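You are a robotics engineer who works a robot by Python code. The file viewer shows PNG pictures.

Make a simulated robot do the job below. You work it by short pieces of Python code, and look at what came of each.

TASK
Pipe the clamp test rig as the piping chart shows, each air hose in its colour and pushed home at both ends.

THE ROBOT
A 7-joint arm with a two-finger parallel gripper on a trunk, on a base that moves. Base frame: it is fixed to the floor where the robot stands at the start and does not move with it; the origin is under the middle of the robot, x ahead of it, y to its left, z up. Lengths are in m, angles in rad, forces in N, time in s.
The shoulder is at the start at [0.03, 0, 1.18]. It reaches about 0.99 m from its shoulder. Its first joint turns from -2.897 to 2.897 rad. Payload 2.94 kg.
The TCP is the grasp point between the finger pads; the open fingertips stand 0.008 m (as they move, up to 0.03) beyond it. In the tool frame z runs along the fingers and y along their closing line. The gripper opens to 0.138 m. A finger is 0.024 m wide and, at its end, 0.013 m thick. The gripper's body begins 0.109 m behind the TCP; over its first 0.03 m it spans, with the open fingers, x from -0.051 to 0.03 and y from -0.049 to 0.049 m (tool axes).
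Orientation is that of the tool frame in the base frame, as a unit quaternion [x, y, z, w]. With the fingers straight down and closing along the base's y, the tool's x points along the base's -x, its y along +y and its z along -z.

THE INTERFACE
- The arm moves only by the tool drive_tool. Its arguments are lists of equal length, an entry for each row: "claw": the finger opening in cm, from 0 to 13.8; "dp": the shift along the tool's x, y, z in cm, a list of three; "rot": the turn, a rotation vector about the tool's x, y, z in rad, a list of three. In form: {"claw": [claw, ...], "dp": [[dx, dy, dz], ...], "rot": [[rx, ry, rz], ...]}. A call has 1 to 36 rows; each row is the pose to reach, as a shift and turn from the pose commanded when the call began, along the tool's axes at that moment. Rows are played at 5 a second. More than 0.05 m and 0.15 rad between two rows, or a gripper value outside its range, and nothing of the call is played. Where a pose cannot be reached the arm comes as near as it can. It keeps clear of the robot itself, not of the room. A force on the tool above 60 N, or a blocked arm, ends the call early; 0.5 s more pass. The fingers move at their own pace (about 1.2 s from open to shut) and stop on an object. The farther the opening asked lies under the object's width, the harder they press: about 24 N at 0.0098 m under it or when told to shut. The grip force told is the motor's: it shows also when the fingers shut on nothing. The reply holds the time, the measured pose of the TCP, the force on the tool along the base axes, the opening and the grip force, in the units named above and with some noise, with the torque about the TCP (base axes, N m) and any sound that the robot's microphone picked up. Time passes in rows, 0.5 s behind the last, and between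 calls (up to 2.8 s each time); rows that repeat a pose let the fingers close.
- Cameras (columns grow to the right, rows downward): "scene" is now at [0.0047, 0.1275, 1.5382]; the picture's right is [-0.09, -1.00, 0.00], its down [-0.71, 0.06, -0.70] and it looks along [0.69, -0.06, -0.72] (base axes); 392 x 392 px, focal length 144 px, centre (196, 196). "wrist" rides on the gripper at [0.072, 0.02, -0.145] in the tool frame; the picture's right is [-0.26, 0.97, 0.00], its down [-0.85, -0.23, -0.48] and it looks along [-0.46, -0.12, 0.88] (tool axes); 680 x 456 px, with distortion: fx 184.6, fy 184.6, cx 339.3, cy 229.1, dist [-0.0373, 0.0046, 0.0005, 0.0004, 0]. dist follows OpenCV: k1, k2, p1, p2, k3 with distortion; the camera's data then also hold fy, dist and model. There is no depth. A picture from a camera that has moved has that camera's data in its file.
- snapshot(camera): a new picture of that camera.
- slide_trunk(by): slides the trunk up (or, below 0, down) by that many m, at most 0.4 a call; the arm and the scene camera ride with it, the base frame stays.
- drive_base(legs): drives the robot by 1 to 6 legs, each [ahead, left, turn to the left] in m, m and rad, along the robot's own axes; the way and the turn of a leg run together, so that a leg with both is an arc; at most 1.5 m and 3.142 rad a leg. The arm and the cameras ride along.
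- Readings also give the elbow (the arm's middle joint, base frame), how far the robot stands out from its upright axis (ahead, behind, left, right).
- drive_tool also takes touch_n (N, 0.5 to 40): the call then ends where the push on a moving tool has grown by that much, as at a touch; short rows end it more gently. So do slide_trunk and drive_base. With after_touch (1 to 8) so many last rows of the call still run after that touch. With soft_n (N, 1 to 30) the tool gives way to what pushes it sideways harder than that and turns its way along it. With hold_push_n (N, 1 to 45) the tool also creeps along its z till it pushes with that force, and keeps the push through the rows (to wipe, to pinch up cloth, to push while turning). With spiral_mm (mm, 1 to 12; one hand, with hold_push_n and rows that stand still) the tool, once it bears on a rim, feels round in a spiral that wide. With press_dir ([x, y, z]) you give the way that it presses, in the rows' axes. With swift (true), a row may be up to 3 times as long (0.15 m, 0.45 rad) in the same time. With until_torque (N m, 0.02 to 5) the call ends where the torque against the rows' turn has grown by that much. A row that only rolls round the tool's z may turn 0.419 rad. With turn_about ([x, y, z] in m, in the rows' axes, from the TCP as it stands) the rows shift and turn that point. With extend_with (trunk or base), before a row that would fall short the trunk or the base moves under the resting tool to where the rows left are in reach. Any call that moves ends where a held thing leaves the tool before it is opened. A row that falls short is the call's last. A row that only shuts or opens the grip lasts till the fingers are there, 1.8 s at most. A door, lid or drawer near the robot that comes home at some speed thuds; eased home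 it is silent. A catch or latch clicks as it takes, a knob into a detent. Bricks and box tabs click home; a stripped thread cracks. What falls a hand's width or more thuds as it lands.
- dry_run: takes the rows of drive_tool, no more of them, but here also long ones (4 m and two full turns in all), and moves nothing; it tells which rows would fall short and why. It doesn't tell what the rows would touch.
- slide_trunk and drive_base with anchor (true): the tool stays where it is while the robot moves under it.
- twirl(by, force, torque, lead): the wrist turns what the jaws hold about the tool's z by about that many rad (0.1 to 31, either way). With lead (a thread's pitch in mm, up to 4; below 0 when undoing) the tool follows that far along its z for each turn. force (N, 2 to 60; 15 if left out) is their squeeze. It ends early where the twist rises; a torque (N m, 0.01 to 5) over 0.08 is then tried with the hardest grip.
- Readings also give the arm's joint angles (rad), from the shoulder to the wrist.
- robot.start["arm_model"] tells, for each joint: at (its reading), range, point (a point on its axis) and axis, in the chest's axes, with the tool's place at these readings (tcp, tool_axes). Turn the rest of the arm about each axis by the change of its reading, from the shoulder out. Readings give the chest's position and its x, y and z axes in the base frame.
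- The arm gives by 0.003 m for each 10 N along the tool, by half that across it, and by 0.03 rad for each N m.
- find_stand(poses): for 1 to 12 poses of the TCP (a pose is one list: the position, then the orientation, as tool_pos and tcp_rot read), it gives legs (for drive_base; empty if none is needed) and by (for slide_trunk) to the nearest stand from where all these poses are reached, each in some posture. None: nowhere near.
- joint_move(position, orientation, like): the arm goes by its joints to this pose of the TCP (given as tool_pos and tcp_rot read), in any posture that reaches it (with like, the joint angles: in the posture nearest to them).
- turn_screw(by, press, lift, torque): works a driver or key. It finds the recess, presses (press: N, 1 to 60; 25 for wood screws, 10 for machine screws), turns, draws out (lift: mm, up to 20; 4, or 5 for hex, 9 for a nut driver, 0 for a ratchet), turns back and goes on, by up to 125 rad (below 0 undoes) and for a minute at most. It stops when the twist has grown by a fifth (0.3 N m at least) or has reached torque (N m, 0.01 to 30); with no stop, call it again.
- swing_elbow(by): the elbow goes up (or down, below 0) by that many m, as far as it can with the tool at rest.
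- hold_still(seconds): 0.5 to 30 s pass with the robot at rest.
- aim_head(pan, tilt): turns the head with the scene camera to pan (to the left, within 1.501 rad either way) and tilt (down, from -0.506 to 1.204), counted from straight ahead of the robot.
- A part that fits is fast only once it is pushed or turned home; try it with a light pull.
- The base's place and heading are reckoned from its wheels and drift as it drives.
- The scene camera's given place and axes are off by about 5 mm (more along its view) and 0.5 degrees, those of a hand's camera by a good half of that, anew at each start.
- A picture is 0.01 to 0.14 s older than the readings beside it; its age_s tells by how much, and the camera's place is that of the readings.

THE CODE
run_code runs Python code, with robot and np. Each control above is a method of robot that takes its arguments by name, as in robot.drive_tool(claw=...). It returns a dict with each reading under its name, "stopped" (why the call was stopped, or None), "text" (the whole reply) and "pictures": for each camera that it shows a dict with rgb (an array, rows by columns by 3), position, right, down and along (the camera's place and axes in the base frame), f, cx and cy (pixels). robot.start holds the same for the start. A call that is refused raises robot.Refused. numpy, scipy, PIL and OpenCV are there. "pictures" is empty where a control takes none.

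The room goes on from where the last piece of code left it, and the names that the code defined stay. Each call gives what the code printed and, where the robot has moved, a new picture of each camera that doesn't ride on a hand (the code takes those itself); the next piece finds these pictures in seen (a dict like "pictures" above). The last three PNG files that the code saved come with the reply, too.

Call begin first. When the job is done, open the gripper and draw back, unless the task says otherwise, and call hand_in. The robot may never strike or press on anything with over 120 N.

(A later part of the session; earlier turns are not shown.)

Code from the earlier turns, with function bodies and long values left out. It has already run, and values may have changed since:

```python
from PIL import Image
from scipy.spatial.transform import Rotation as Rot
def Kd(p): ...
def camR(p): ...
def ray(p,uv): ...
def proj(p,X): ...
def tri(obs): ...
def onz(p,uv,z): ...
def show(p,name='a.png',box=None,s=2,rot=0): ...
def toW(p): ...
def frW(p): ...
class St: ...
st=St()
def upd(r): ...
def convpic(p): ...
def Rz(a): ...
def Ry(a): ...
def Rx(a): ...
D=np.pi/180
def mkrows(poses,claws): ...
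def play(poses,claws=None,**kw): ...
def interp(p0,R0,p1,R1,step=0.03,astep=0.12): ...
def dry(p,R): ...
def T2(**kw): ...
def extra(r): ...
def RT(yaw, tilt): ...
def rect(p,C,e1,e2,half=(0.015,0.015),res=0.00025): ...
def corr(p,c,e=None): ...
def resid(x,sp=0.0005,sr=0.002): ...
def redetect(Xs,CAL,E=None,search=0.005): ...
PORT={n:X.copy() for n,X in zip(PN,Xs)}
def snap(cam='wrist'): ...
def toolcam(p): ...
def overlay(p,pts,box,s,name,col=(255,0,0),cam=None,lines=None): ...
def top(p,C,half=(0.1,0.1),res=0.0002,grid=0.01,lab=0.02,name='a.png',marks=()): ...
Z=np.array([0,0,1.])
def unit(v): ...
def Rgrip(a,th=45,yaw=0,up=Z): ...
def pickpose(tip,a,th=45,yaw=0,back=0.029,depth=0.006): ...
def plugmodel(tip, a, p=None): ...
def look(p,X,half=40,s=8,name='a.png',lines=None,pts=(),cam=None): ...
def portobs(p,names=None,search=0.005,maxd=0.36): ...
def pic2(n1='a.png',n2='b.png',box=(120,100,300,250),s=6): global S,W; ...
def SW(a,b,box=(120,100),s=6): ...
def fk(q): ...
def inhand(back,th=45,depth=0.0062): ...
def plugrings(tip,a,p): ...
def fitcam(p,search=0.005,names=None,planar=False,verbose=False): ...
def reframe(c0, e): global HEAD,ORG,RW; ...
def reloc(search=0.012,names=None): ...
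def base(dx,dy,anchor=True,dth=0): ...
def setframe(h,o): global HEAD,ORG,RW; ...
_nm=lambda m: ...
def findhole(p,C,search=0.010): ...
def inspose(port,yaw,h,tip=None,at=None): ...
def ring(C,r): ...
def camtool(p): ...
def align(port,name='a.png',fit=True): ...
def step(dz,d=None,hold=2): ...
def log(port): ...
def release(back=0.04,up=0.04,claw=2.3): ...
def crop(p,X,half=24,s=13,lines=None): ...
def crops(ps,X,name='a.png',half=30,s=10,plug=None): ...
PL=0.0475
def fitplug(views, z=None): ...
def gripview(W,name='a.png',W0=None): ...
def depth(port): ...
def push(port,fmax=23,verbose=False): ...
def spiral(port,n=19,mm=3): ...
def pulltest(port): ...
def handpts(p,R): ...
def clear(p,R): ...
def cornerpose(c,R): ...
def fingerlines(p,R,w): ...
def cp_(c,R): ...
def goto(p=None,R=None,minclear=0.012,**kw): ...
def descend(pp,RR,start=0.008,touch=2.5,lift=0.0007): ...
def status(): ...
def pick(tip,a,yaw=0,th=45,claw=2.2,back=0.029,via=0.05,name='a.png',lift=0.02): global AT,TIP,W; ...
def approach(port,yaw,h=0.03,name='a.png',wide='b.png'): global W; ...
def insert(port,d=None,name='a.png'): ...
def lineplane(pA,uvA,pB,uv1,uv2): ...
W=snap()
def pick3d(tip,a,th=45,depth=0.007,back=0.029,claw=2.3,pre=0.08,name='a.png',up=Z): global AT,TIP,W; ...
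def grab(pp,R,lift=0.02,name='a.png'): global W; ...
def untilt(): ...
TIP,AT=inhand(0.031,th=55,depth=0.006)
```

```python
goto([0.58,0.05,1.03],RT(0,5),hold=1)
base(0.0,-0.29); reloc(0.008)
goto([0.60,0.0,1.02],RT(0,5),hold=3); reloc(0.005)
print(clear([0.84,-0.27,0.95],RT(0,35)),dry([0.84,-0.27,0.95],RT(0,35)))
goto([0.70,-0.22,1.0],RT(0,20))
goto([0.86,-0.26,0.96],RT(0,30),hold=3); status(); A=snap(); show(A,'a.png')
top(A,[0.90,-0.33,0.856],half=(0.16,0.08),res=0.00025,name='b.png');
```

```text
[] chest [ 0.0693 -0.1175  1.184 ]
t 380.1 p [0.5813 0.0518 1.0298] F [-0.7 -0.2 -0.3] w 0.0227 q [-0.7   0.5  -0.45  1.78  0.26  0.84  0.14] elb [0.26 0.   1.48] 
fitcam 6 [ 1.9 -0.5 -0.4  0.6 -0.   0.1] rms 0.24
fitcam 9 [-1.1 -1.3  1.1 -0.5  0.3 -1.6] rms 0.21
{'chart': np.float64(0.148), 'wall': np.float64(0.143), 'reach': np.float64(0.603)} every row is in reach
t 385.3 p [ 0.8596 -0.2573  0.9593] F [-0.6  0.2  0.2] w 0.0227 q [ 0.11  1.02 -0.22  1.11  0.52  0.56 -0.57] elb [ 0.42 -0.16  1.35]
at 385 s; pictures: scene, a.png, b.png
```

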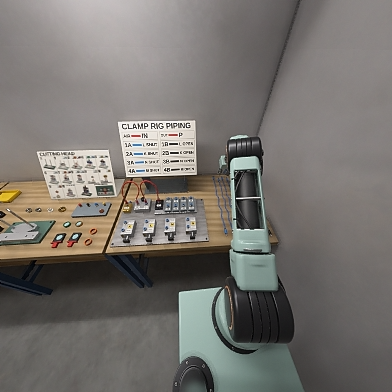

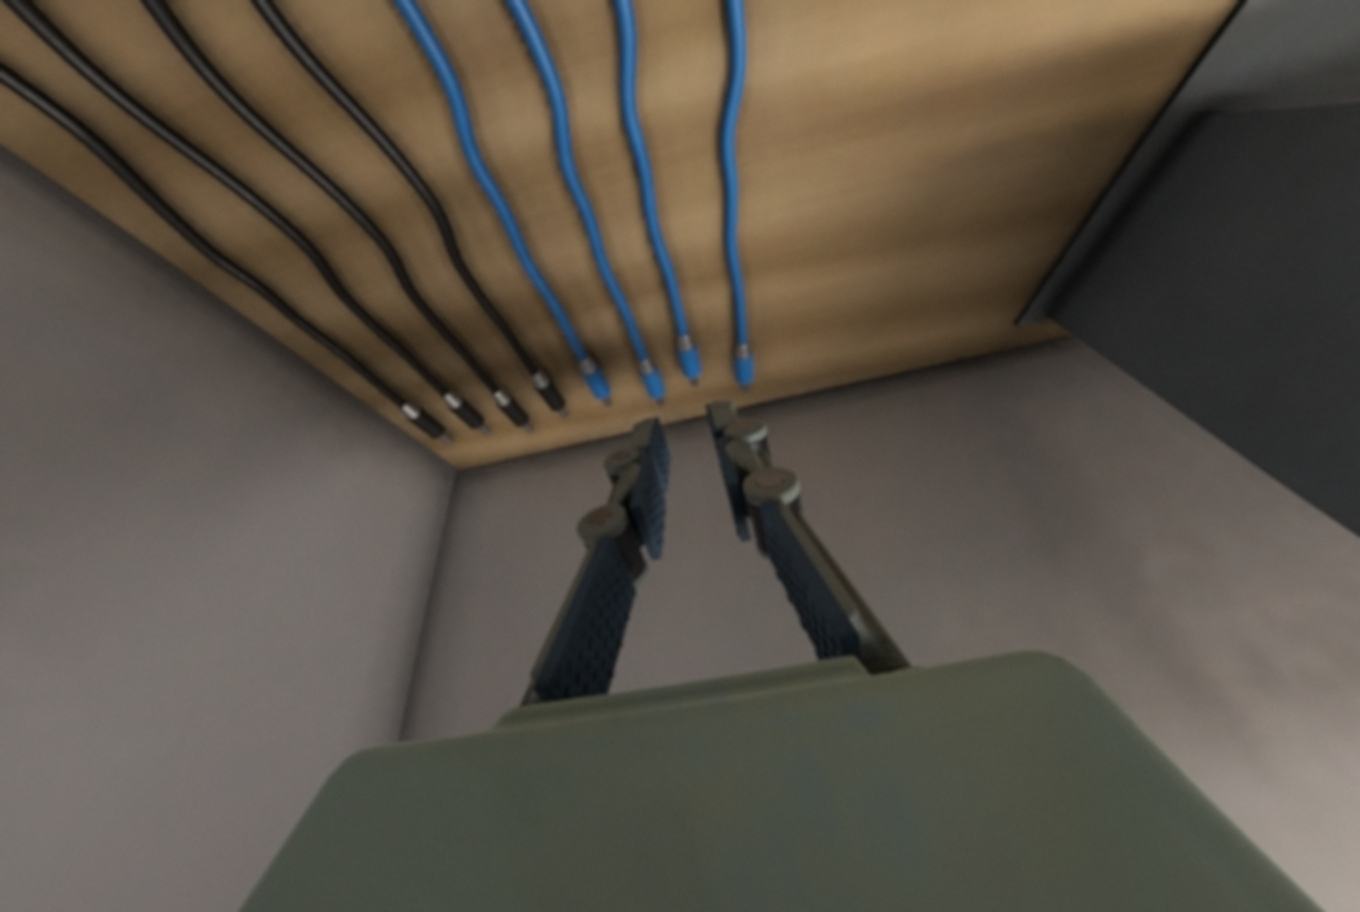

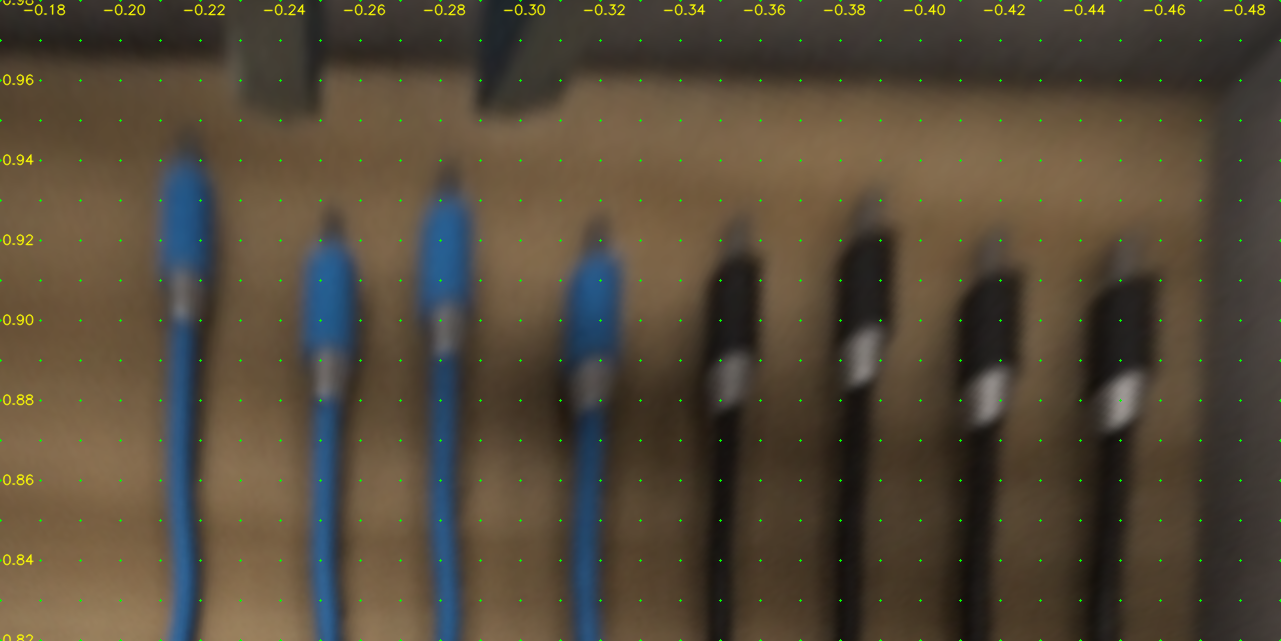

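```python
R=RT(55,35); p_=[0.88,-0.21,0.93]; print(clear(p_,R),dry(p_,R))
goto(p_,R,hold=3); status(); B2=snap(); show(B2,'b.png')
crops([A,B2],[0.923,-0.216,0.8565])
```

```text
{'chart': np.float64(0.132), 'wall': np.float64(0.082), 'reach': np.float64(0.726)} would fall short: row 1 (row 1: the arm is stretched; short by 0.005 m and 0.07 rad; no clear posture reaches the last pose from here; it does with the base 0.1 m ahead and 0.0 to the left; it does with the tool turned by [0.0, -0.209, -0.157] rad about the base axes; with extend_with the robot looks for a place from which the rows are in reach)
  >> ['out of reach, approached as far as the arm can: row 9 (row 9: the arm is stretched; short by 0.005 m and 0.087 rad)']
  off by 0.0056 0.074 None
t 387.6 p [ 0.8789 -0.2137  0.934 ] F [-0.5  0.8 -0.2] w 0.0227 q [ 0.32  1.49  0.1   0.22  0.49  1.24 -1.32] elb [ 0.44 -0.23  1.17]
at 388 s; pictures: scene, b.png, a.png
```

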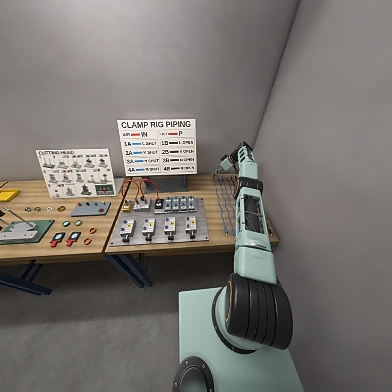

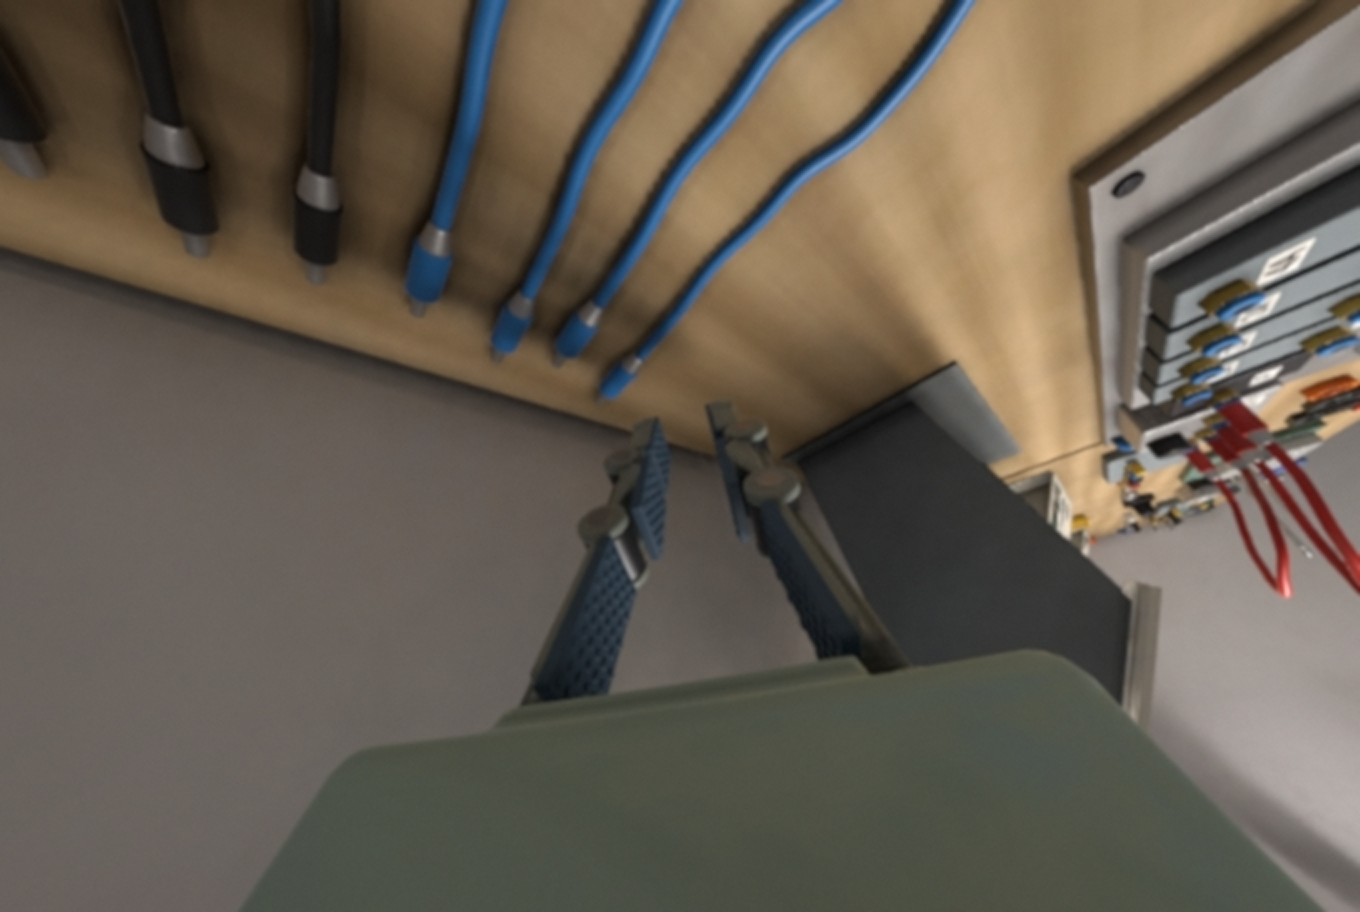

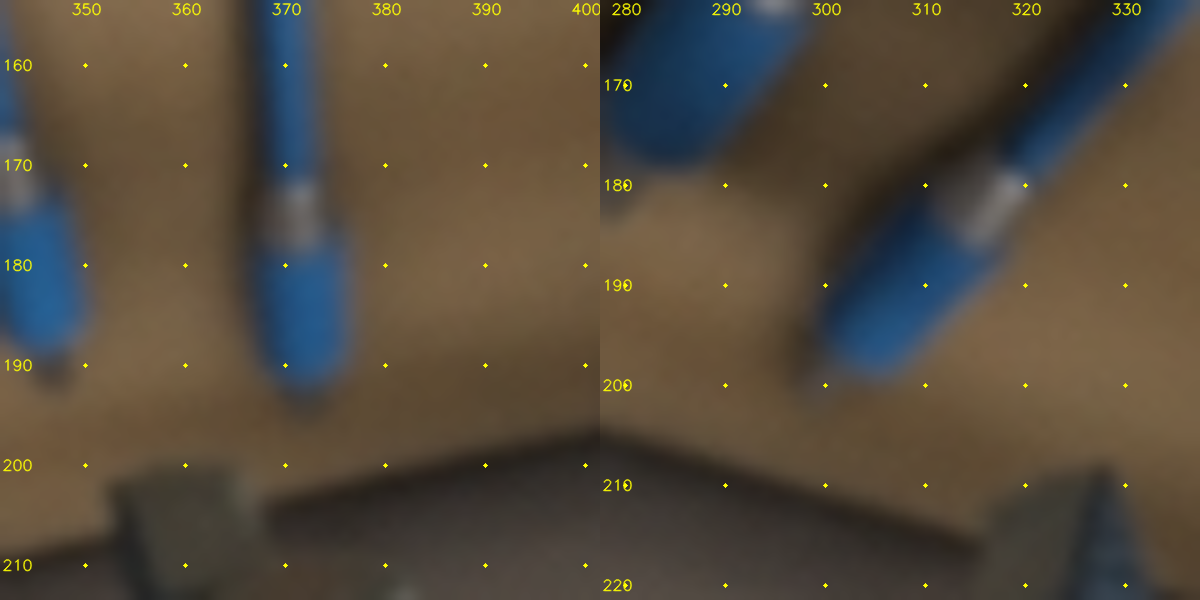

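```python
FL=np.diag([-1.,-1,1])
def pick(tip,a,yaw=0,th=45,claw=2.2,back=0.030,via=0.05,name='a.png',lift=0.02,flip=False,zs=None):
    global TIP,AT,W
    pp,RR=pickpose(tip,a,th=th,yaw=yaw,back=back,depth=0.0065)
    if flip: RR=RR@FL
    print('pick',pp,clear(pp,RR))
    goto(pp+Z*via,RR,claw=claw)
    dz=descend(pp,RR)
    W0=snap(); TIP,AT=inhand(back,th=th,depth=0.0061)
    if flip: TIP,AT=FL@TIP,FL@AT
    if abs(dz)>0.0025:
        gripview(W0,name); status(); print('unexpected height'); return False
    goto(claw=0,hold=3); w=st.w
    r=goto(st.cp+Z*lift,step=0.008,hold=1); status(); W=snap(); gripview(W,name,W0=W0)
    return 0.0115<st.w<0.014
tip=np.array([0.9465,-0.2165,0.856]); a=unit([1,-0.03,0])
crops([A,B2],tip-a*0.024,plug=(tip,a),name='b.png')
goto([0.85,-0.22,0.95],RT(15,40))
print(pick(tip,a,flip=True))
```

```text
pick [ 0.904  -0.2152  0.879 ] {'chart': np.float64(0.09), 'wall': np.float64(0.205), 'reach': np.float64(0.627)}
  >> ["stopped in row 8: the force on the tool changed by as much as was asked; the commanded pose now lies on the row's line, as far along as the tool got"]
touch dz 0.0006
t 397.0 p [ 0.9024 -0.2141  0.8988] F [-0.2 -0.7 -0.4] w 0.0131 q [ 0.17  1.11  0.05  1.21  0.82  0.06 -0.93] elb [ 0.44 -0.17  1.31] 
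True
at 397 s; pictures: scene, b.png, a.png
```

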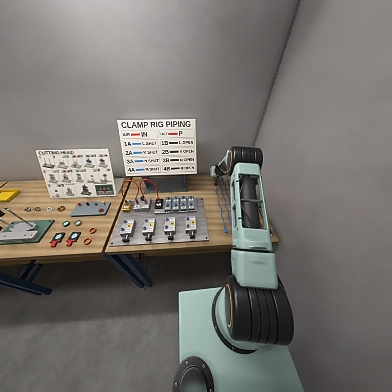

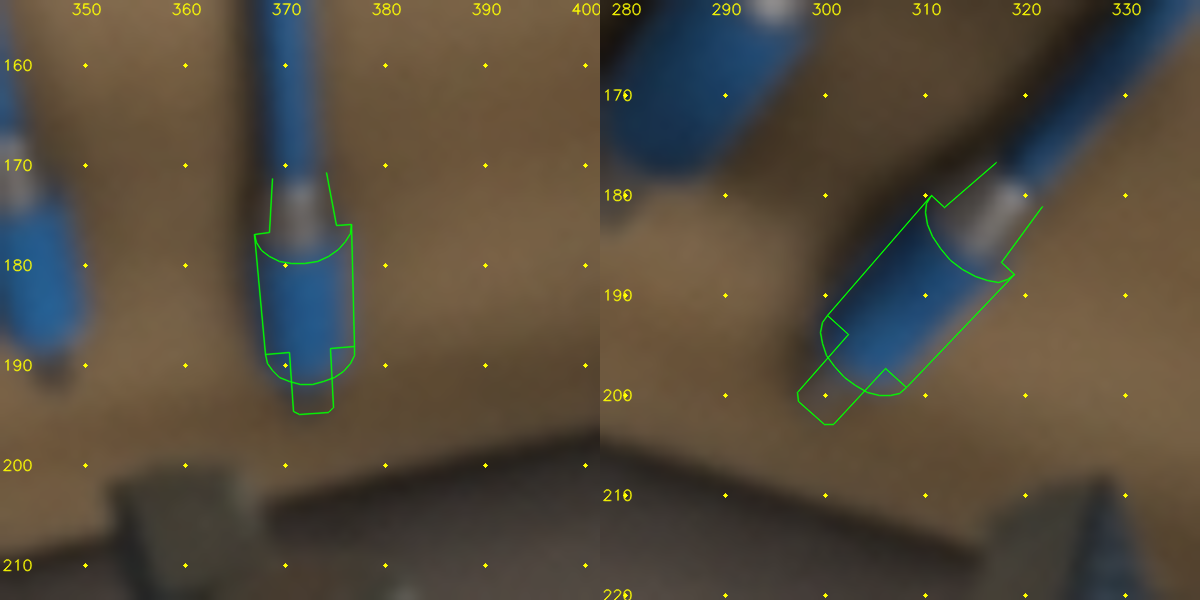

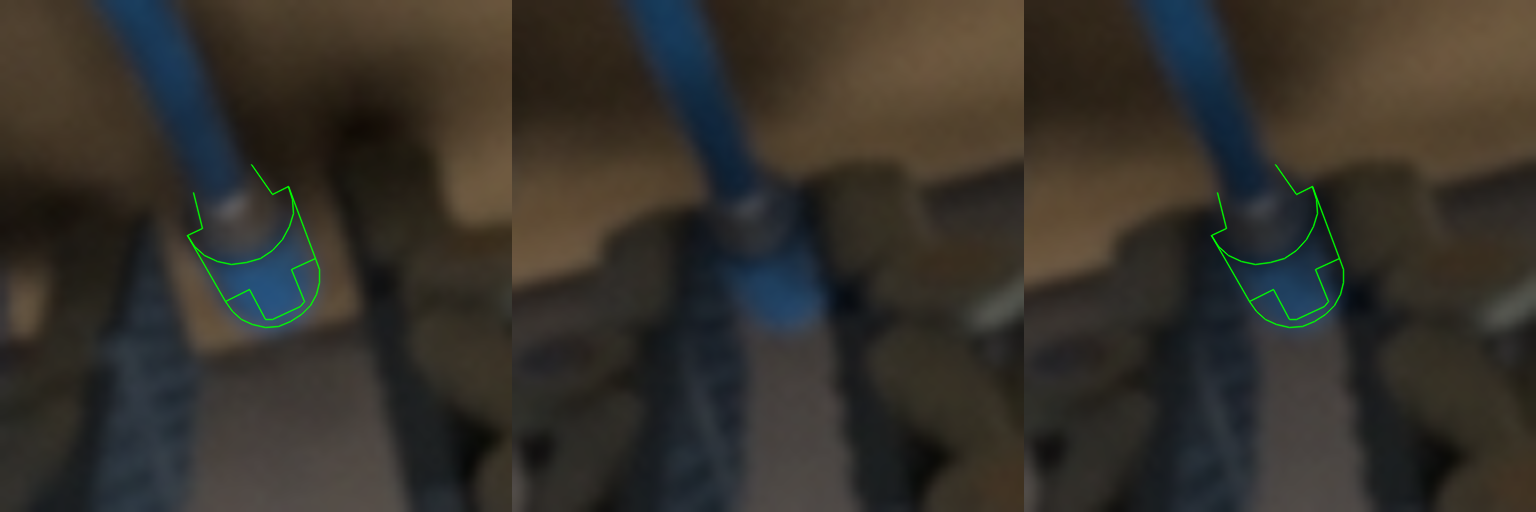

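```python
goto([0.80,-0.20,1.0],RT(-5,20),step=0.02); status()
goto([0.70,-0.15,1.05],RT(-45,-15),step=0.02); status()
goto([0.67,-0.03,1.04],RT(-90,-42),step=0.02,hold=3); status(); pic2(box=(110,100,290,250))
```

```text
t 399.1 p [ 0.7989 -0.1974  0.999 ] F [-1.   0.8  0.2] w 0.0131 q [-0.19  0.89 -0.54  1.26  0.61  0.78 -0.38] elb [ 0.39 -0.08  1.38] 
t 401.2 p [ 0.6998 -0.1484  1.049 ] F [-0.1 -0.1 -0.4] w 0.0131 q [-0.15  1.   -0.66  0.91  0.65  1.62  0.42] elb [ 0.42 -0.09  1.35] 
t 403.5 p [ 0.6702 -0.0276  1.0381] F [ 0.3 -0.2 -0.4] w 0.0131 q [-0.19  0.82 -0.55  1.44  1.12  1.43  0.87] elb [ 0.38 -0.08  1.4 ]
at 404 s; pictures: scene, a.png, b.png
```

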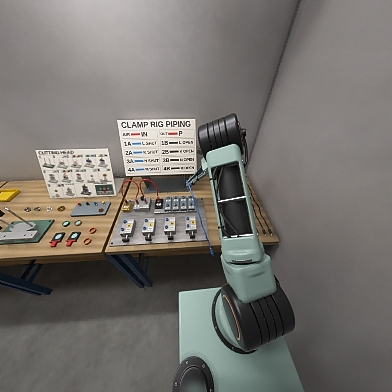

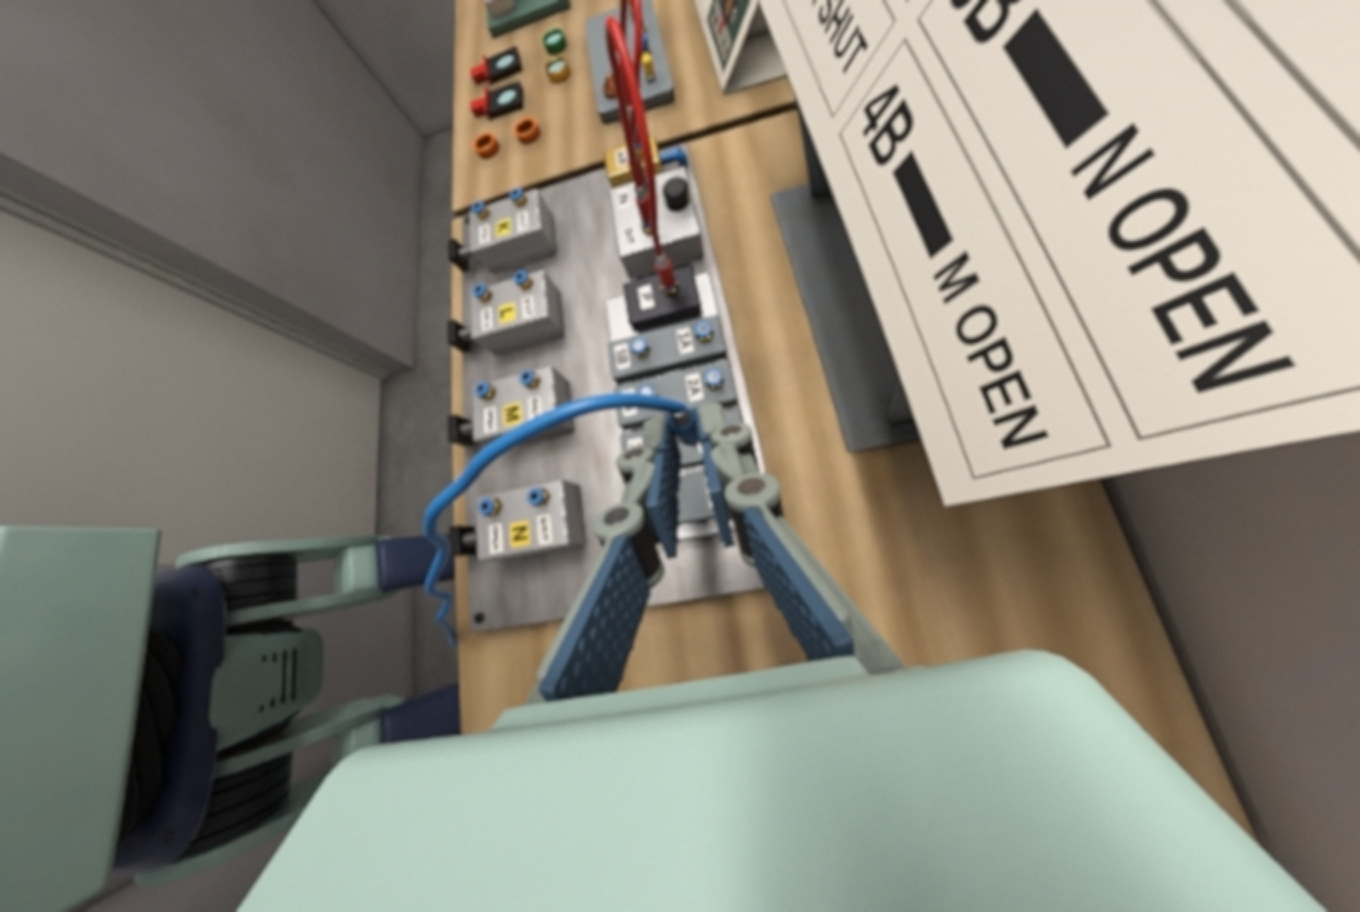

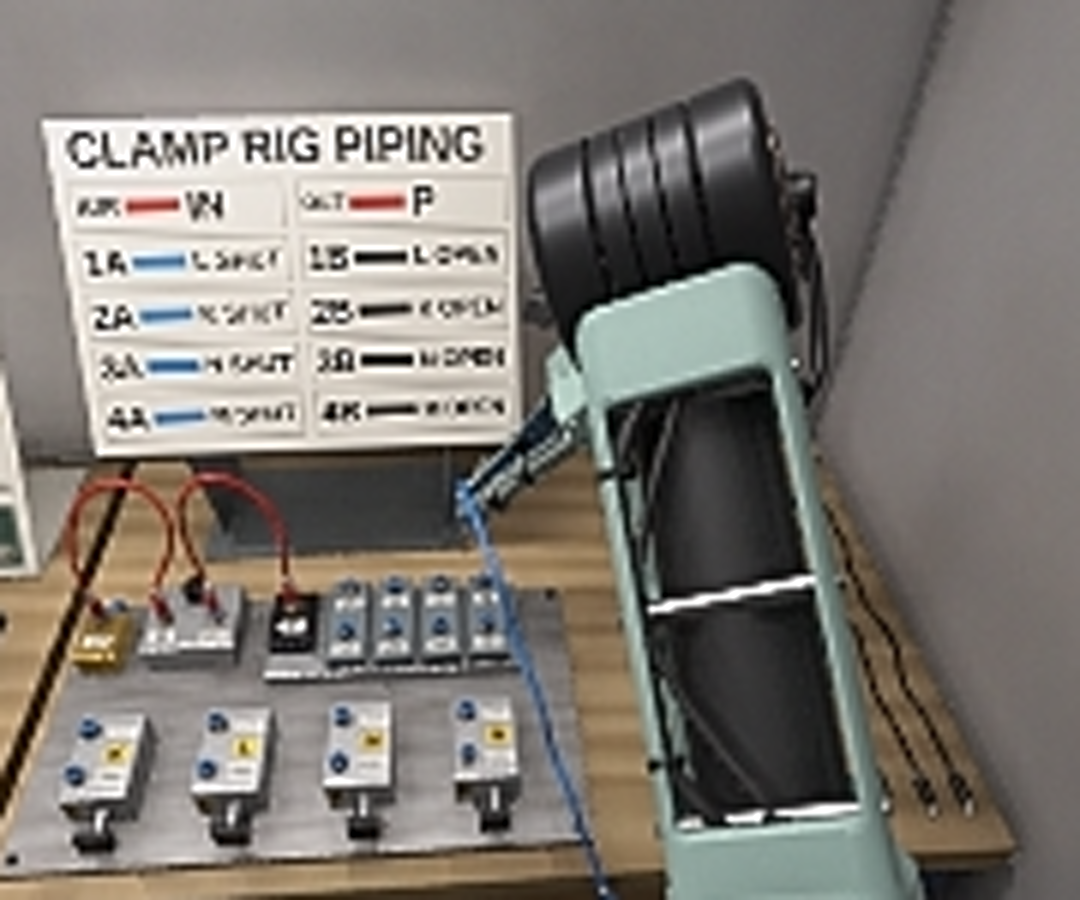

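```python
show(S,'b.png',box=(150,160,270,280),s=8)
show(W,'a.png',box=(190,170,380,350),s=6)
print(clear(st.cp,st.cR))
```

```text
{'chart': np.float64(0.072), 'wall': np.float64(0.202), 'reach': np.float64(0.581)}
at 404 s; pictures: b.png, a.png
```

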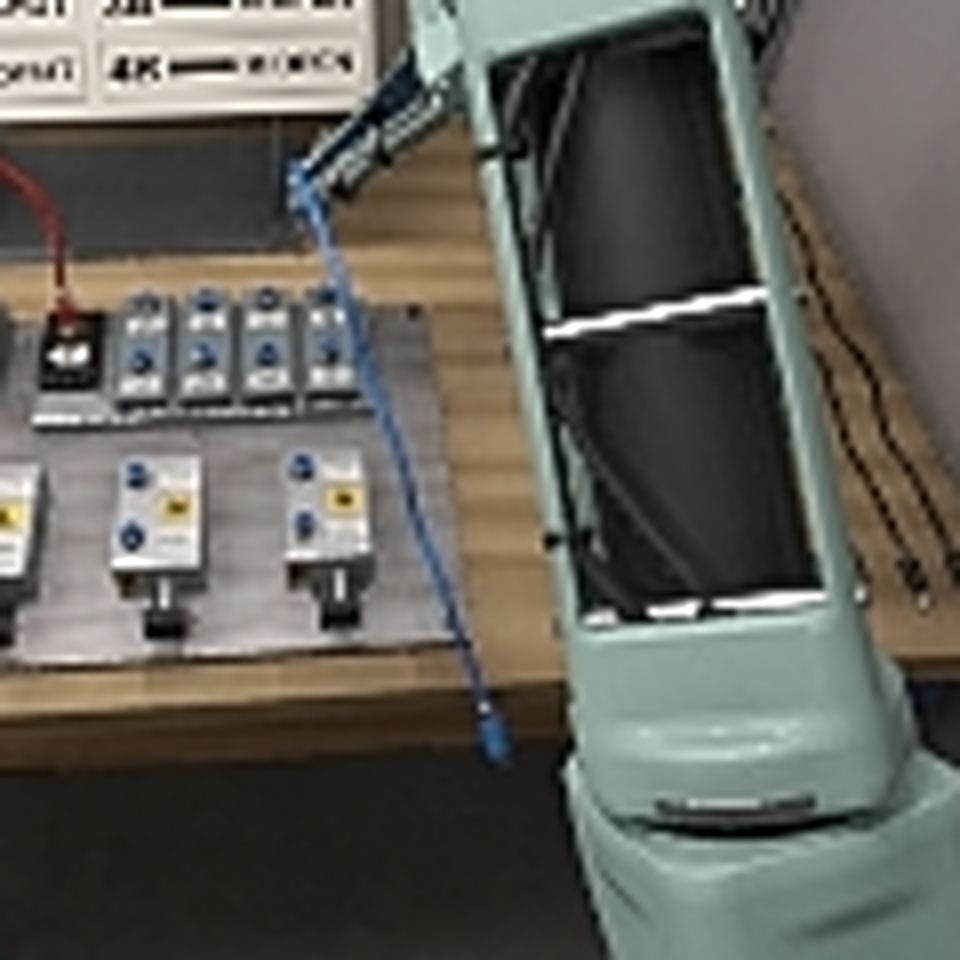

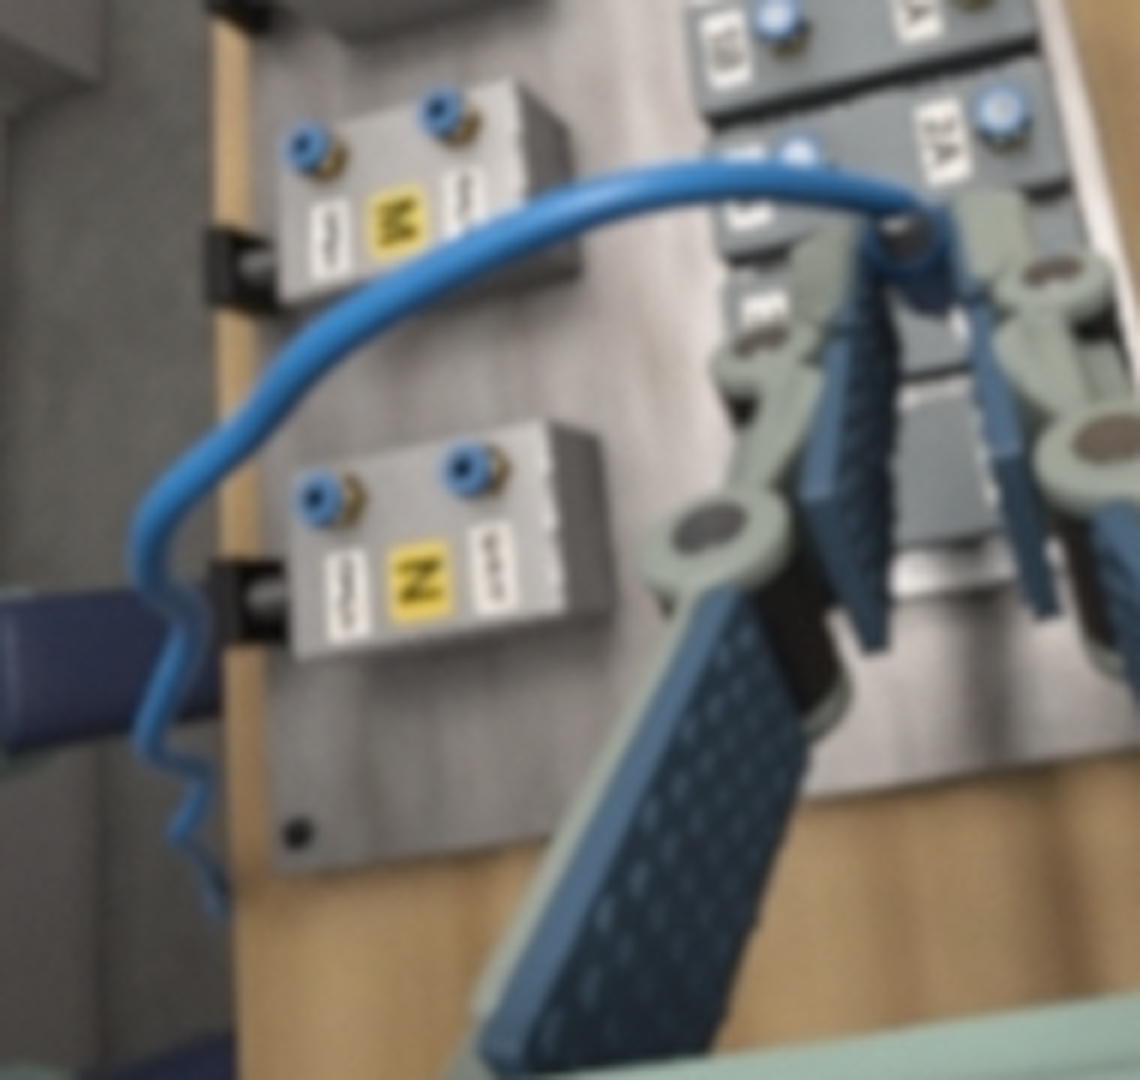

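```python
s1=(150+(297+.5)/8-.5,160+(165+.5)/8-.5); s2=(150+(492+.5)/8-.5,160+(735+.5)/8-.5)
pts=[]
for u in [(905,210),(830,187),(720,175),(600,197),(480,250),(330,340),(240,435),(150,530),(190,620),(150,740),(200,775),(180,830),(215,900)]:
    X=lineplane(W,(190+(u[0]+.5)/6-.5,170+(u[1]+.5)/6-.5),S,s1,s2); pts.append(X); print(X,(proj(S,X)[0]-[150,160])*8)
print(np.linalg.norm(np.diff(pts,axis=0),axis=1).sum(), st.p+st.R@(TIP-AT*0.0475))
```

```text
[0.6685 0.003  1.0223] [302.9084 189.0016]
[0.6593 0.0043 1.0358] [300.7723 182.7575]
[0.646  0.0047 1.0486] [300.1638 180.9788]
[0.6301 0.0033 1.0548] [303.1594 189.7352]
[0.6116 0.0001 1.0551] [309.6146 208.6041]
[ 0.5843 -0.0055  1.0511] [321.3835 243.0056]
[ 0.559  -0.0123  1.0396] [335.7873 285.1089]
[ 0.5292 -0.0204  1.0262] [353.223  336.0748]
[ 0.5062 -0.0317  0.9924] [375.4937 401.1738]
[ 0.4521 -0.0509  0.9465] [415.568  518.3141]
[ 0.4356 -0.061   0.9127] [433.6444 571.1528]
[ 0.3956 -0.0756  0.8771] [463.455  658.2916]
[ 0.3264 -0.1072  0.7864] [521.0315 826.592 ]
0.4899422953040249 [ 0.6704 -0.004   1.0418]
at 404 s; pictures: none, as the robot has not moved
```

```python
def hdir(b): return np.array([np.cos(b*D),np.sin(b*D),0])
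def lean(R,beta,ang): return Rot.from_rotvec(np.cross(Z,hdir(beta))*ang*D).as_matrix()@R
def fpose(F,R): return np.array(F)-R@(TIP-AT*PL)     # TCP for a given ferrule end
def fgo(F,R,**kw):
    kw.setdefault('step',0.02); r=goto(fpose(F,R),R,**kw); status(); return r
Ri=RT(-90,-45)
fgo([0.70,-0.04,1.12],lean(Ri,-150,8))
fgo([0.66,-0.04,1.22],lean(Ri,-140,12))
fgo([0.60,-0.03,1.26],lean(Ri,-131,15),hold=10); pic2(box=(140,120,280,270),s=6)
```

```text
t 407.9 p [ 0.7005 -0.0598  1.113 ] F [0.1 0.3 0.1] w 0.0131 q [-0.05  0.79 -0.51  1.31  1.18  1.55  0.84] elb [ 0.38 -0.12  1.41] 
t 409.5 p [ 0.6599 -0.0609  1.2104] F [ 0.2 -0.2  0.7] w 0.0131 q [-0.05  0.6  -0.53  1.4   1.15  1.64  0.88] elb [ 0.33 -0.12  1.46] 
t 412.3 p [ 0.6014 -0.049   1.2484] F [-0.8  0.3  0.2] w 0.0131 q [-0.1   0.41 -0.57  1.6   1.13  1.66  0.85] elb [ 0.27 -0.12  1.5 ]
at 412 s; pictures: scene, a.png, b.png
```

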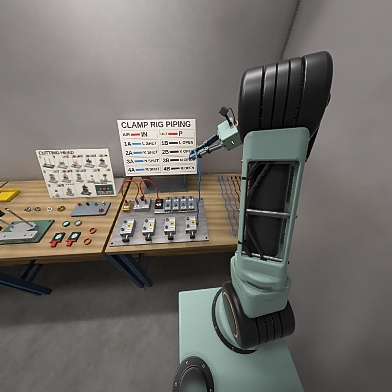

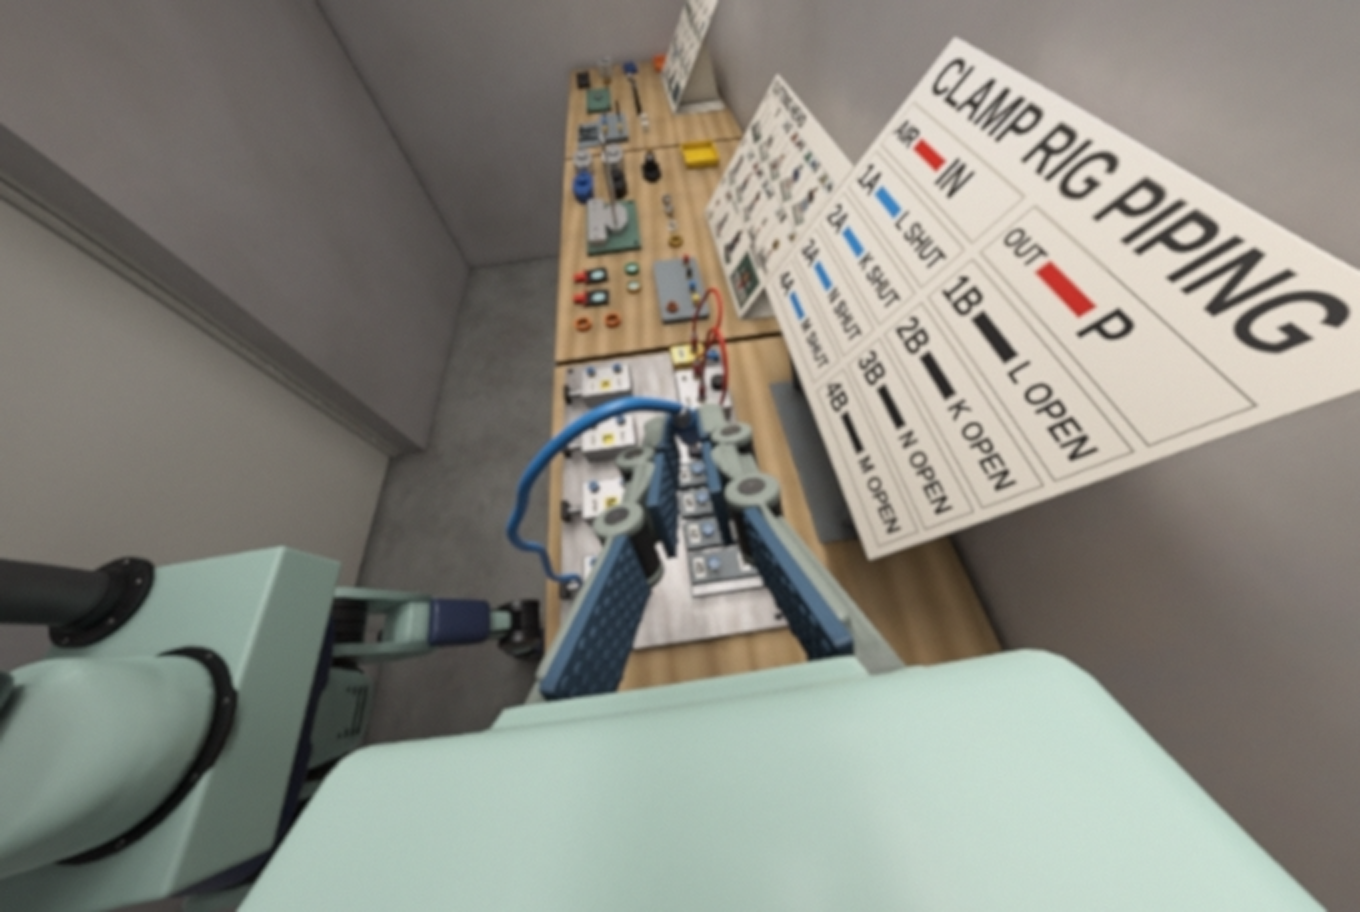

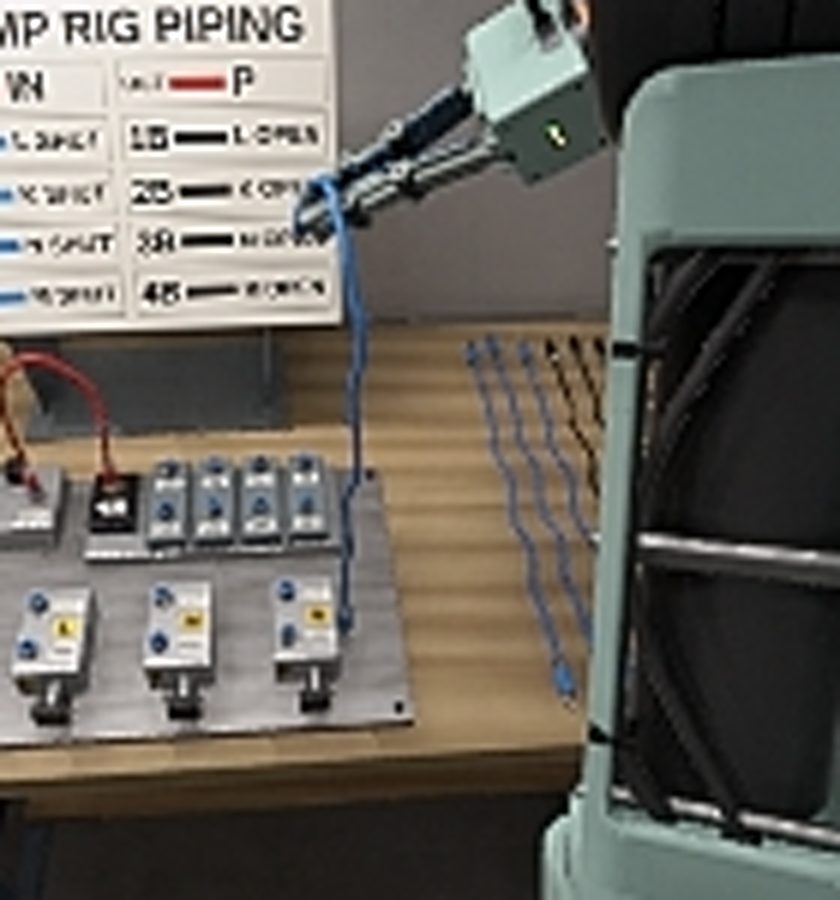

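```python
def SW(a,b,box=(140,120),s=6): return tri([(S,(box[0]+(a[0]+.5)/s-.5,box[1]+(a[1]+.5)/s-.5)),(W,(b[0]/2-.25,b[1]/2-.25))])
print(SW((345,615),(578,590)))
s1=(140+(358+.5)/6-.5,120+(330+.5)/6-.5); s2=(140+(345+.5)/6-.5,120+(615+.5)/6-.5)
for u in [(525,490),(512,530),(540,550),(555,578),(575,582)]:
    X=lineplane(W,(u[0]/2,u[1]/2),S,s1,s2); print(X,(proj(S,X)[0]-[140,120])*6)
show(W,'a.png',box=(240,240,330,330),s=8)
```

```text
(array([ 0.4654, -0.0305,  0.9522]), array([0.0017, 0.0017]))
[ 0.5232 -0.0422  1.235 ] [358.1173 270.1216]
[ 0.49   -0.0366  1.1756] [353.1094 379.9086]
[ 0.4878 -0.0353  1.1247] [350.3913 439.4986]
[ 0.4593 -0.0292  1.0109] [344.1983 575.2689]
[ 0.4713 -0.0302  0.9827] [343.7817 584.4021]
at 412 s; pictures: a.png
```

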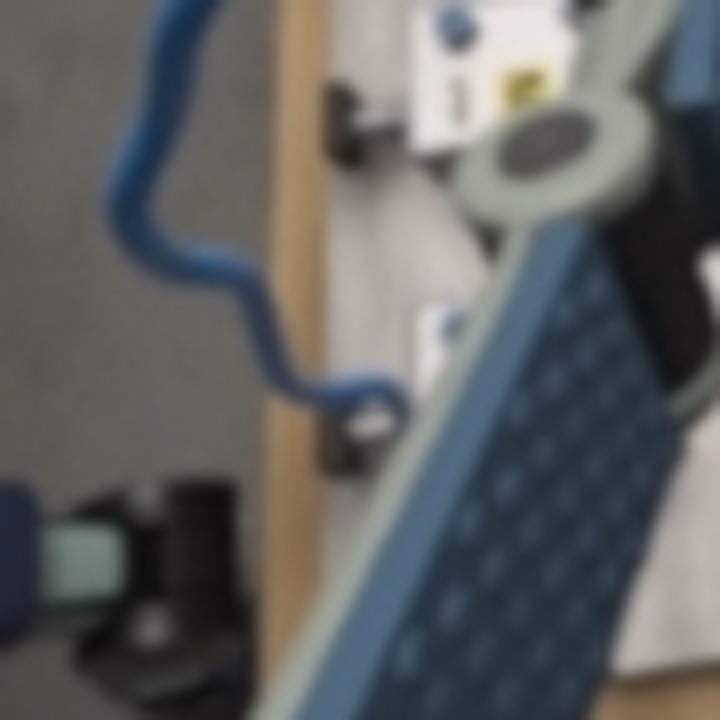

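```python
fgo([0.585,-0.175,1.255],lean(Ri,-150,8),hold=8)
fgo([0.585,-0.172,1.19],lean(Ri,-150,8),step=0.012,hold=2); S1_=snap('scene')
fgo([0.615,-0.075,1.145],lean(Ri,-135,10),step=0.012)
fgo([0.655,0.025,1.08],lean(Ri,-131,8),step=0.012)
fgo([0.68,0.095,1.01],Ri,step=0.012,hold=2); pic2(box=(140,120,280,270),s=6); show(S1_,'c.png',box=(140,120,280,270),s=4)
```

```text
Traceback (most recent call last):
  File "code85", line 2, in <module>
    fgo([0.585,-0.175,1.255],lean(Ri,-150,8),hold=8)
    ~~~^^^^^^^^^^^^^^^^^^^^^^^^^^^^^^^^^^^^^^^^^^^^^
  File "code83", line 6, in fgo
    kw.setdefault('step',0.02); r=goto(fpose(F,R),R,**kw); status(); return r
                                  ~~~~^^^^^^^^^^^^^^^^^^^
  File "code50", line 8, in goto
    if c['chart']<min(minclear,c0['chart']-0.0005) or c['wall']<min(minclear,c0['wall']-0.0005): raise RuntimeError('clearance %s at %s'%(c,pi))
                                                                                                 ^^^^^^^^^^^^^^^^^^^^^^^^^^^^^^^^^^^^^^^^^^^^^^^
RuntimeError: clearance {'chart': np.float64(0.233), 'wall': np.float64(0.007), 'reach': np.float64(0.598)} at [ 0.5857 -0.198   1.2484]
at 412 s; pictures: none, as the robot has not moved
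```

```python
Rh=lean(RT(-55,-45),-140,10)
fgo([0.556,-0.095,1.255],Rh,hold=10); pic2(box=(140,120,280,270),s=6)
```

```text
t 418.5 p [ 0.5683 -0.1106  1.2495] F [0.8 0.9 0.3] w 0.0131 q [ 0.14  0.6  -0.28  1.15  0.73  2.01  0.58] elb [ 0.33 -0.16  1.46]
at 419 s; pictures: scene, a.png, b.png
```

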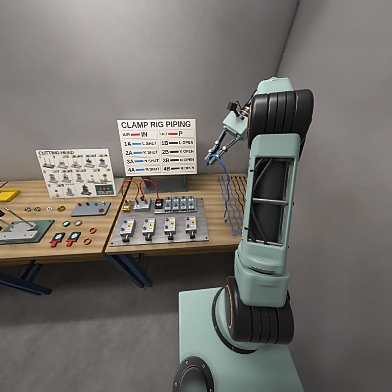

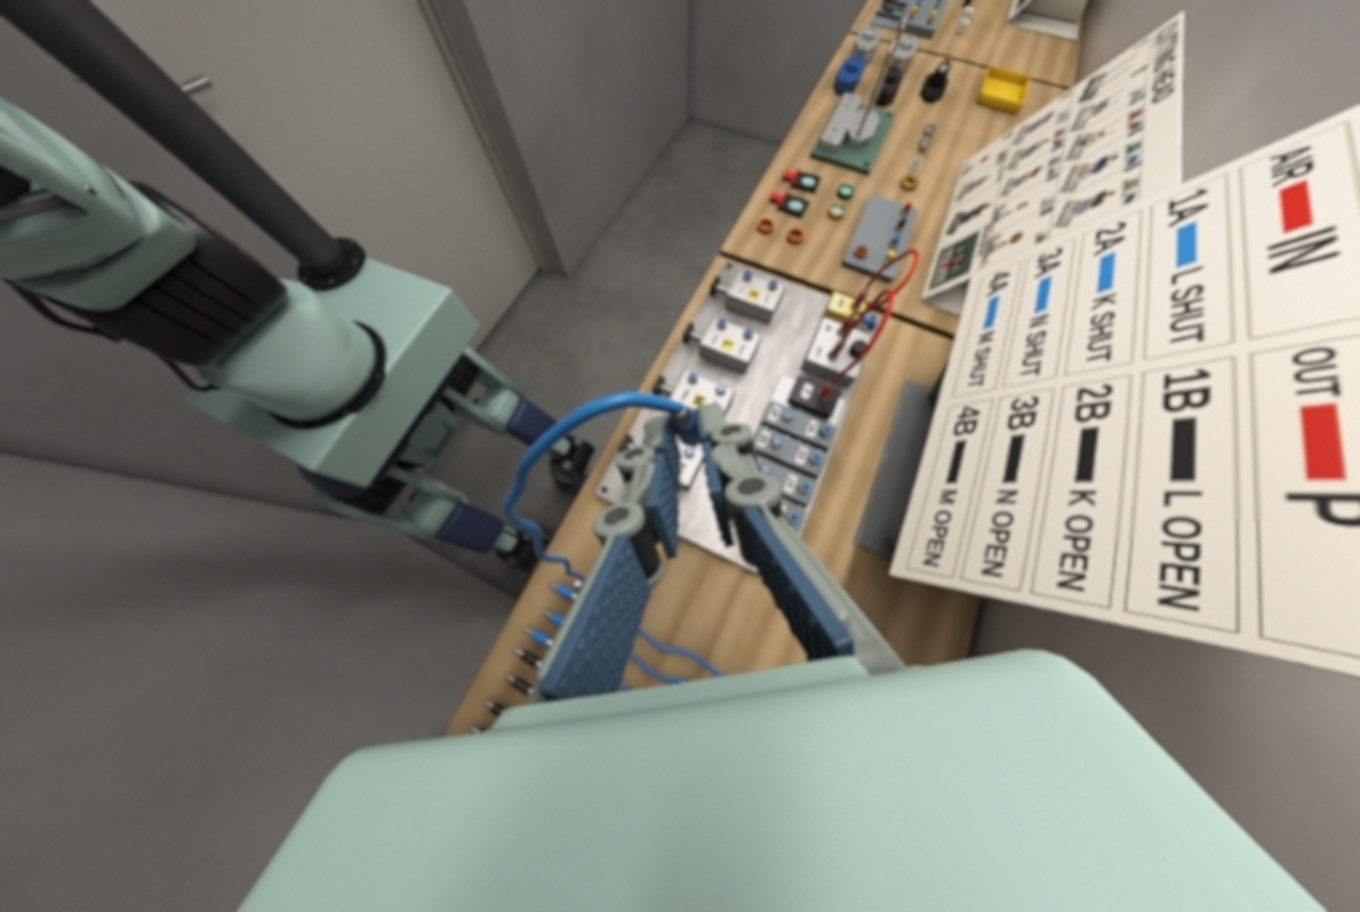

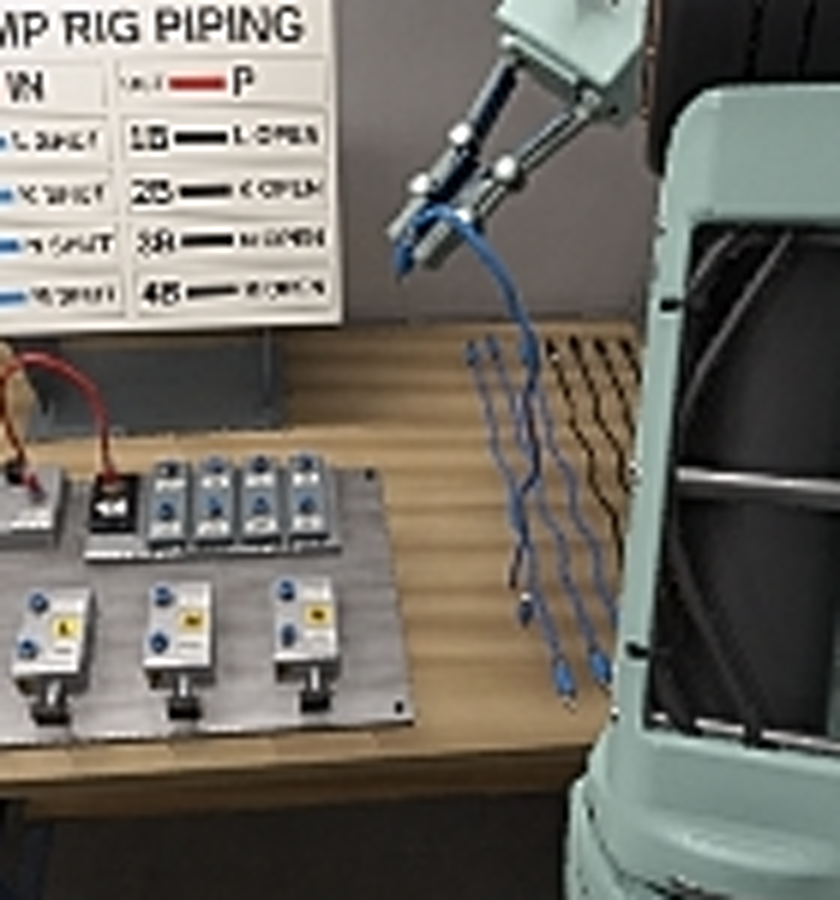

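```python
Xf,e=SW((524,598),(579,583)); print(Xf,e)
F0=np.array([0.556,-0.095,1.255]); off=Xf-F0; print(off)
Ft=np.array([0.448,-0.178,0.850+0.047])-off; print(Ft)
fgo(Ft+Z*0.03,Rh,hold=4); fgo(Ft,Rh,step=0.01,hold=1); S1_=snap('scene')
fgo([0.60,-0.03,1.15],lean(RT(-65,-45),-131,10),step=0.012)
fgo([0.65,0.045,1.08],lean(RT(-85,-45),-131,8),step=0.012)
fgo([0.68,0.10,1.01],Ri,step=0.012,hold=2); pic2(box=(140,120,280,270),s=6); show(S1_,'c.png',box=(140,120,280,270),s=4)
```

```text
[ 0.4764 -0.1935  0.9406] [0.0142 0.0142]
[-0.0796 -0.0985 -0.3144]
[ 0.5276 -0.0795  1.2114]
t 422.7 p [ 0.541  -0.0962  1.2337] F [-0.1  1.5 -0.5] w 0.0131 q [ 0.11  0.5  -0.28  1.34  0.7   1.92  0.54] elb [ 0.3  -0.15  1.48] 
t 423.9 p [ 0.5412 -0.0942  1.2058] F [-0.3  0.8 -0.3] w 0.0131 q [ 0.11  0.52 -0.28  1.4   0.69  1.86  0.49] elb [ 0.31 -0.15  1.47] 
t 426.2 p [ 0.6099 -0.0491  1.1418] F [-0.6  0.6 -0.1] w 0.0131 q [ 0.07  0.69 -0.24  1.34  0.85  1.7   0.63] elb [ 0.35 -0.14  1.43] 
t 428.7 p [0.6507 0.023  1.0704] F [-0.2  0.  -1.2] w 0.0131 q [-0.02  0.71 -0.22  1.53  1.06  1.34  0.79] elb [ 0.36 -0.12  1.43] 
t 430.8 p [0.6807 0.0787 1.0039] F [-0.1 -0.1 -0.2] w 0.0131 q [-0.15  0.84 -0.22  1.45  1.07  1.17  0.97] elb [ 0.39 -0.08  1.4 ]
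at 431 s; pictures: scene, a.png, b.png, c.png
```

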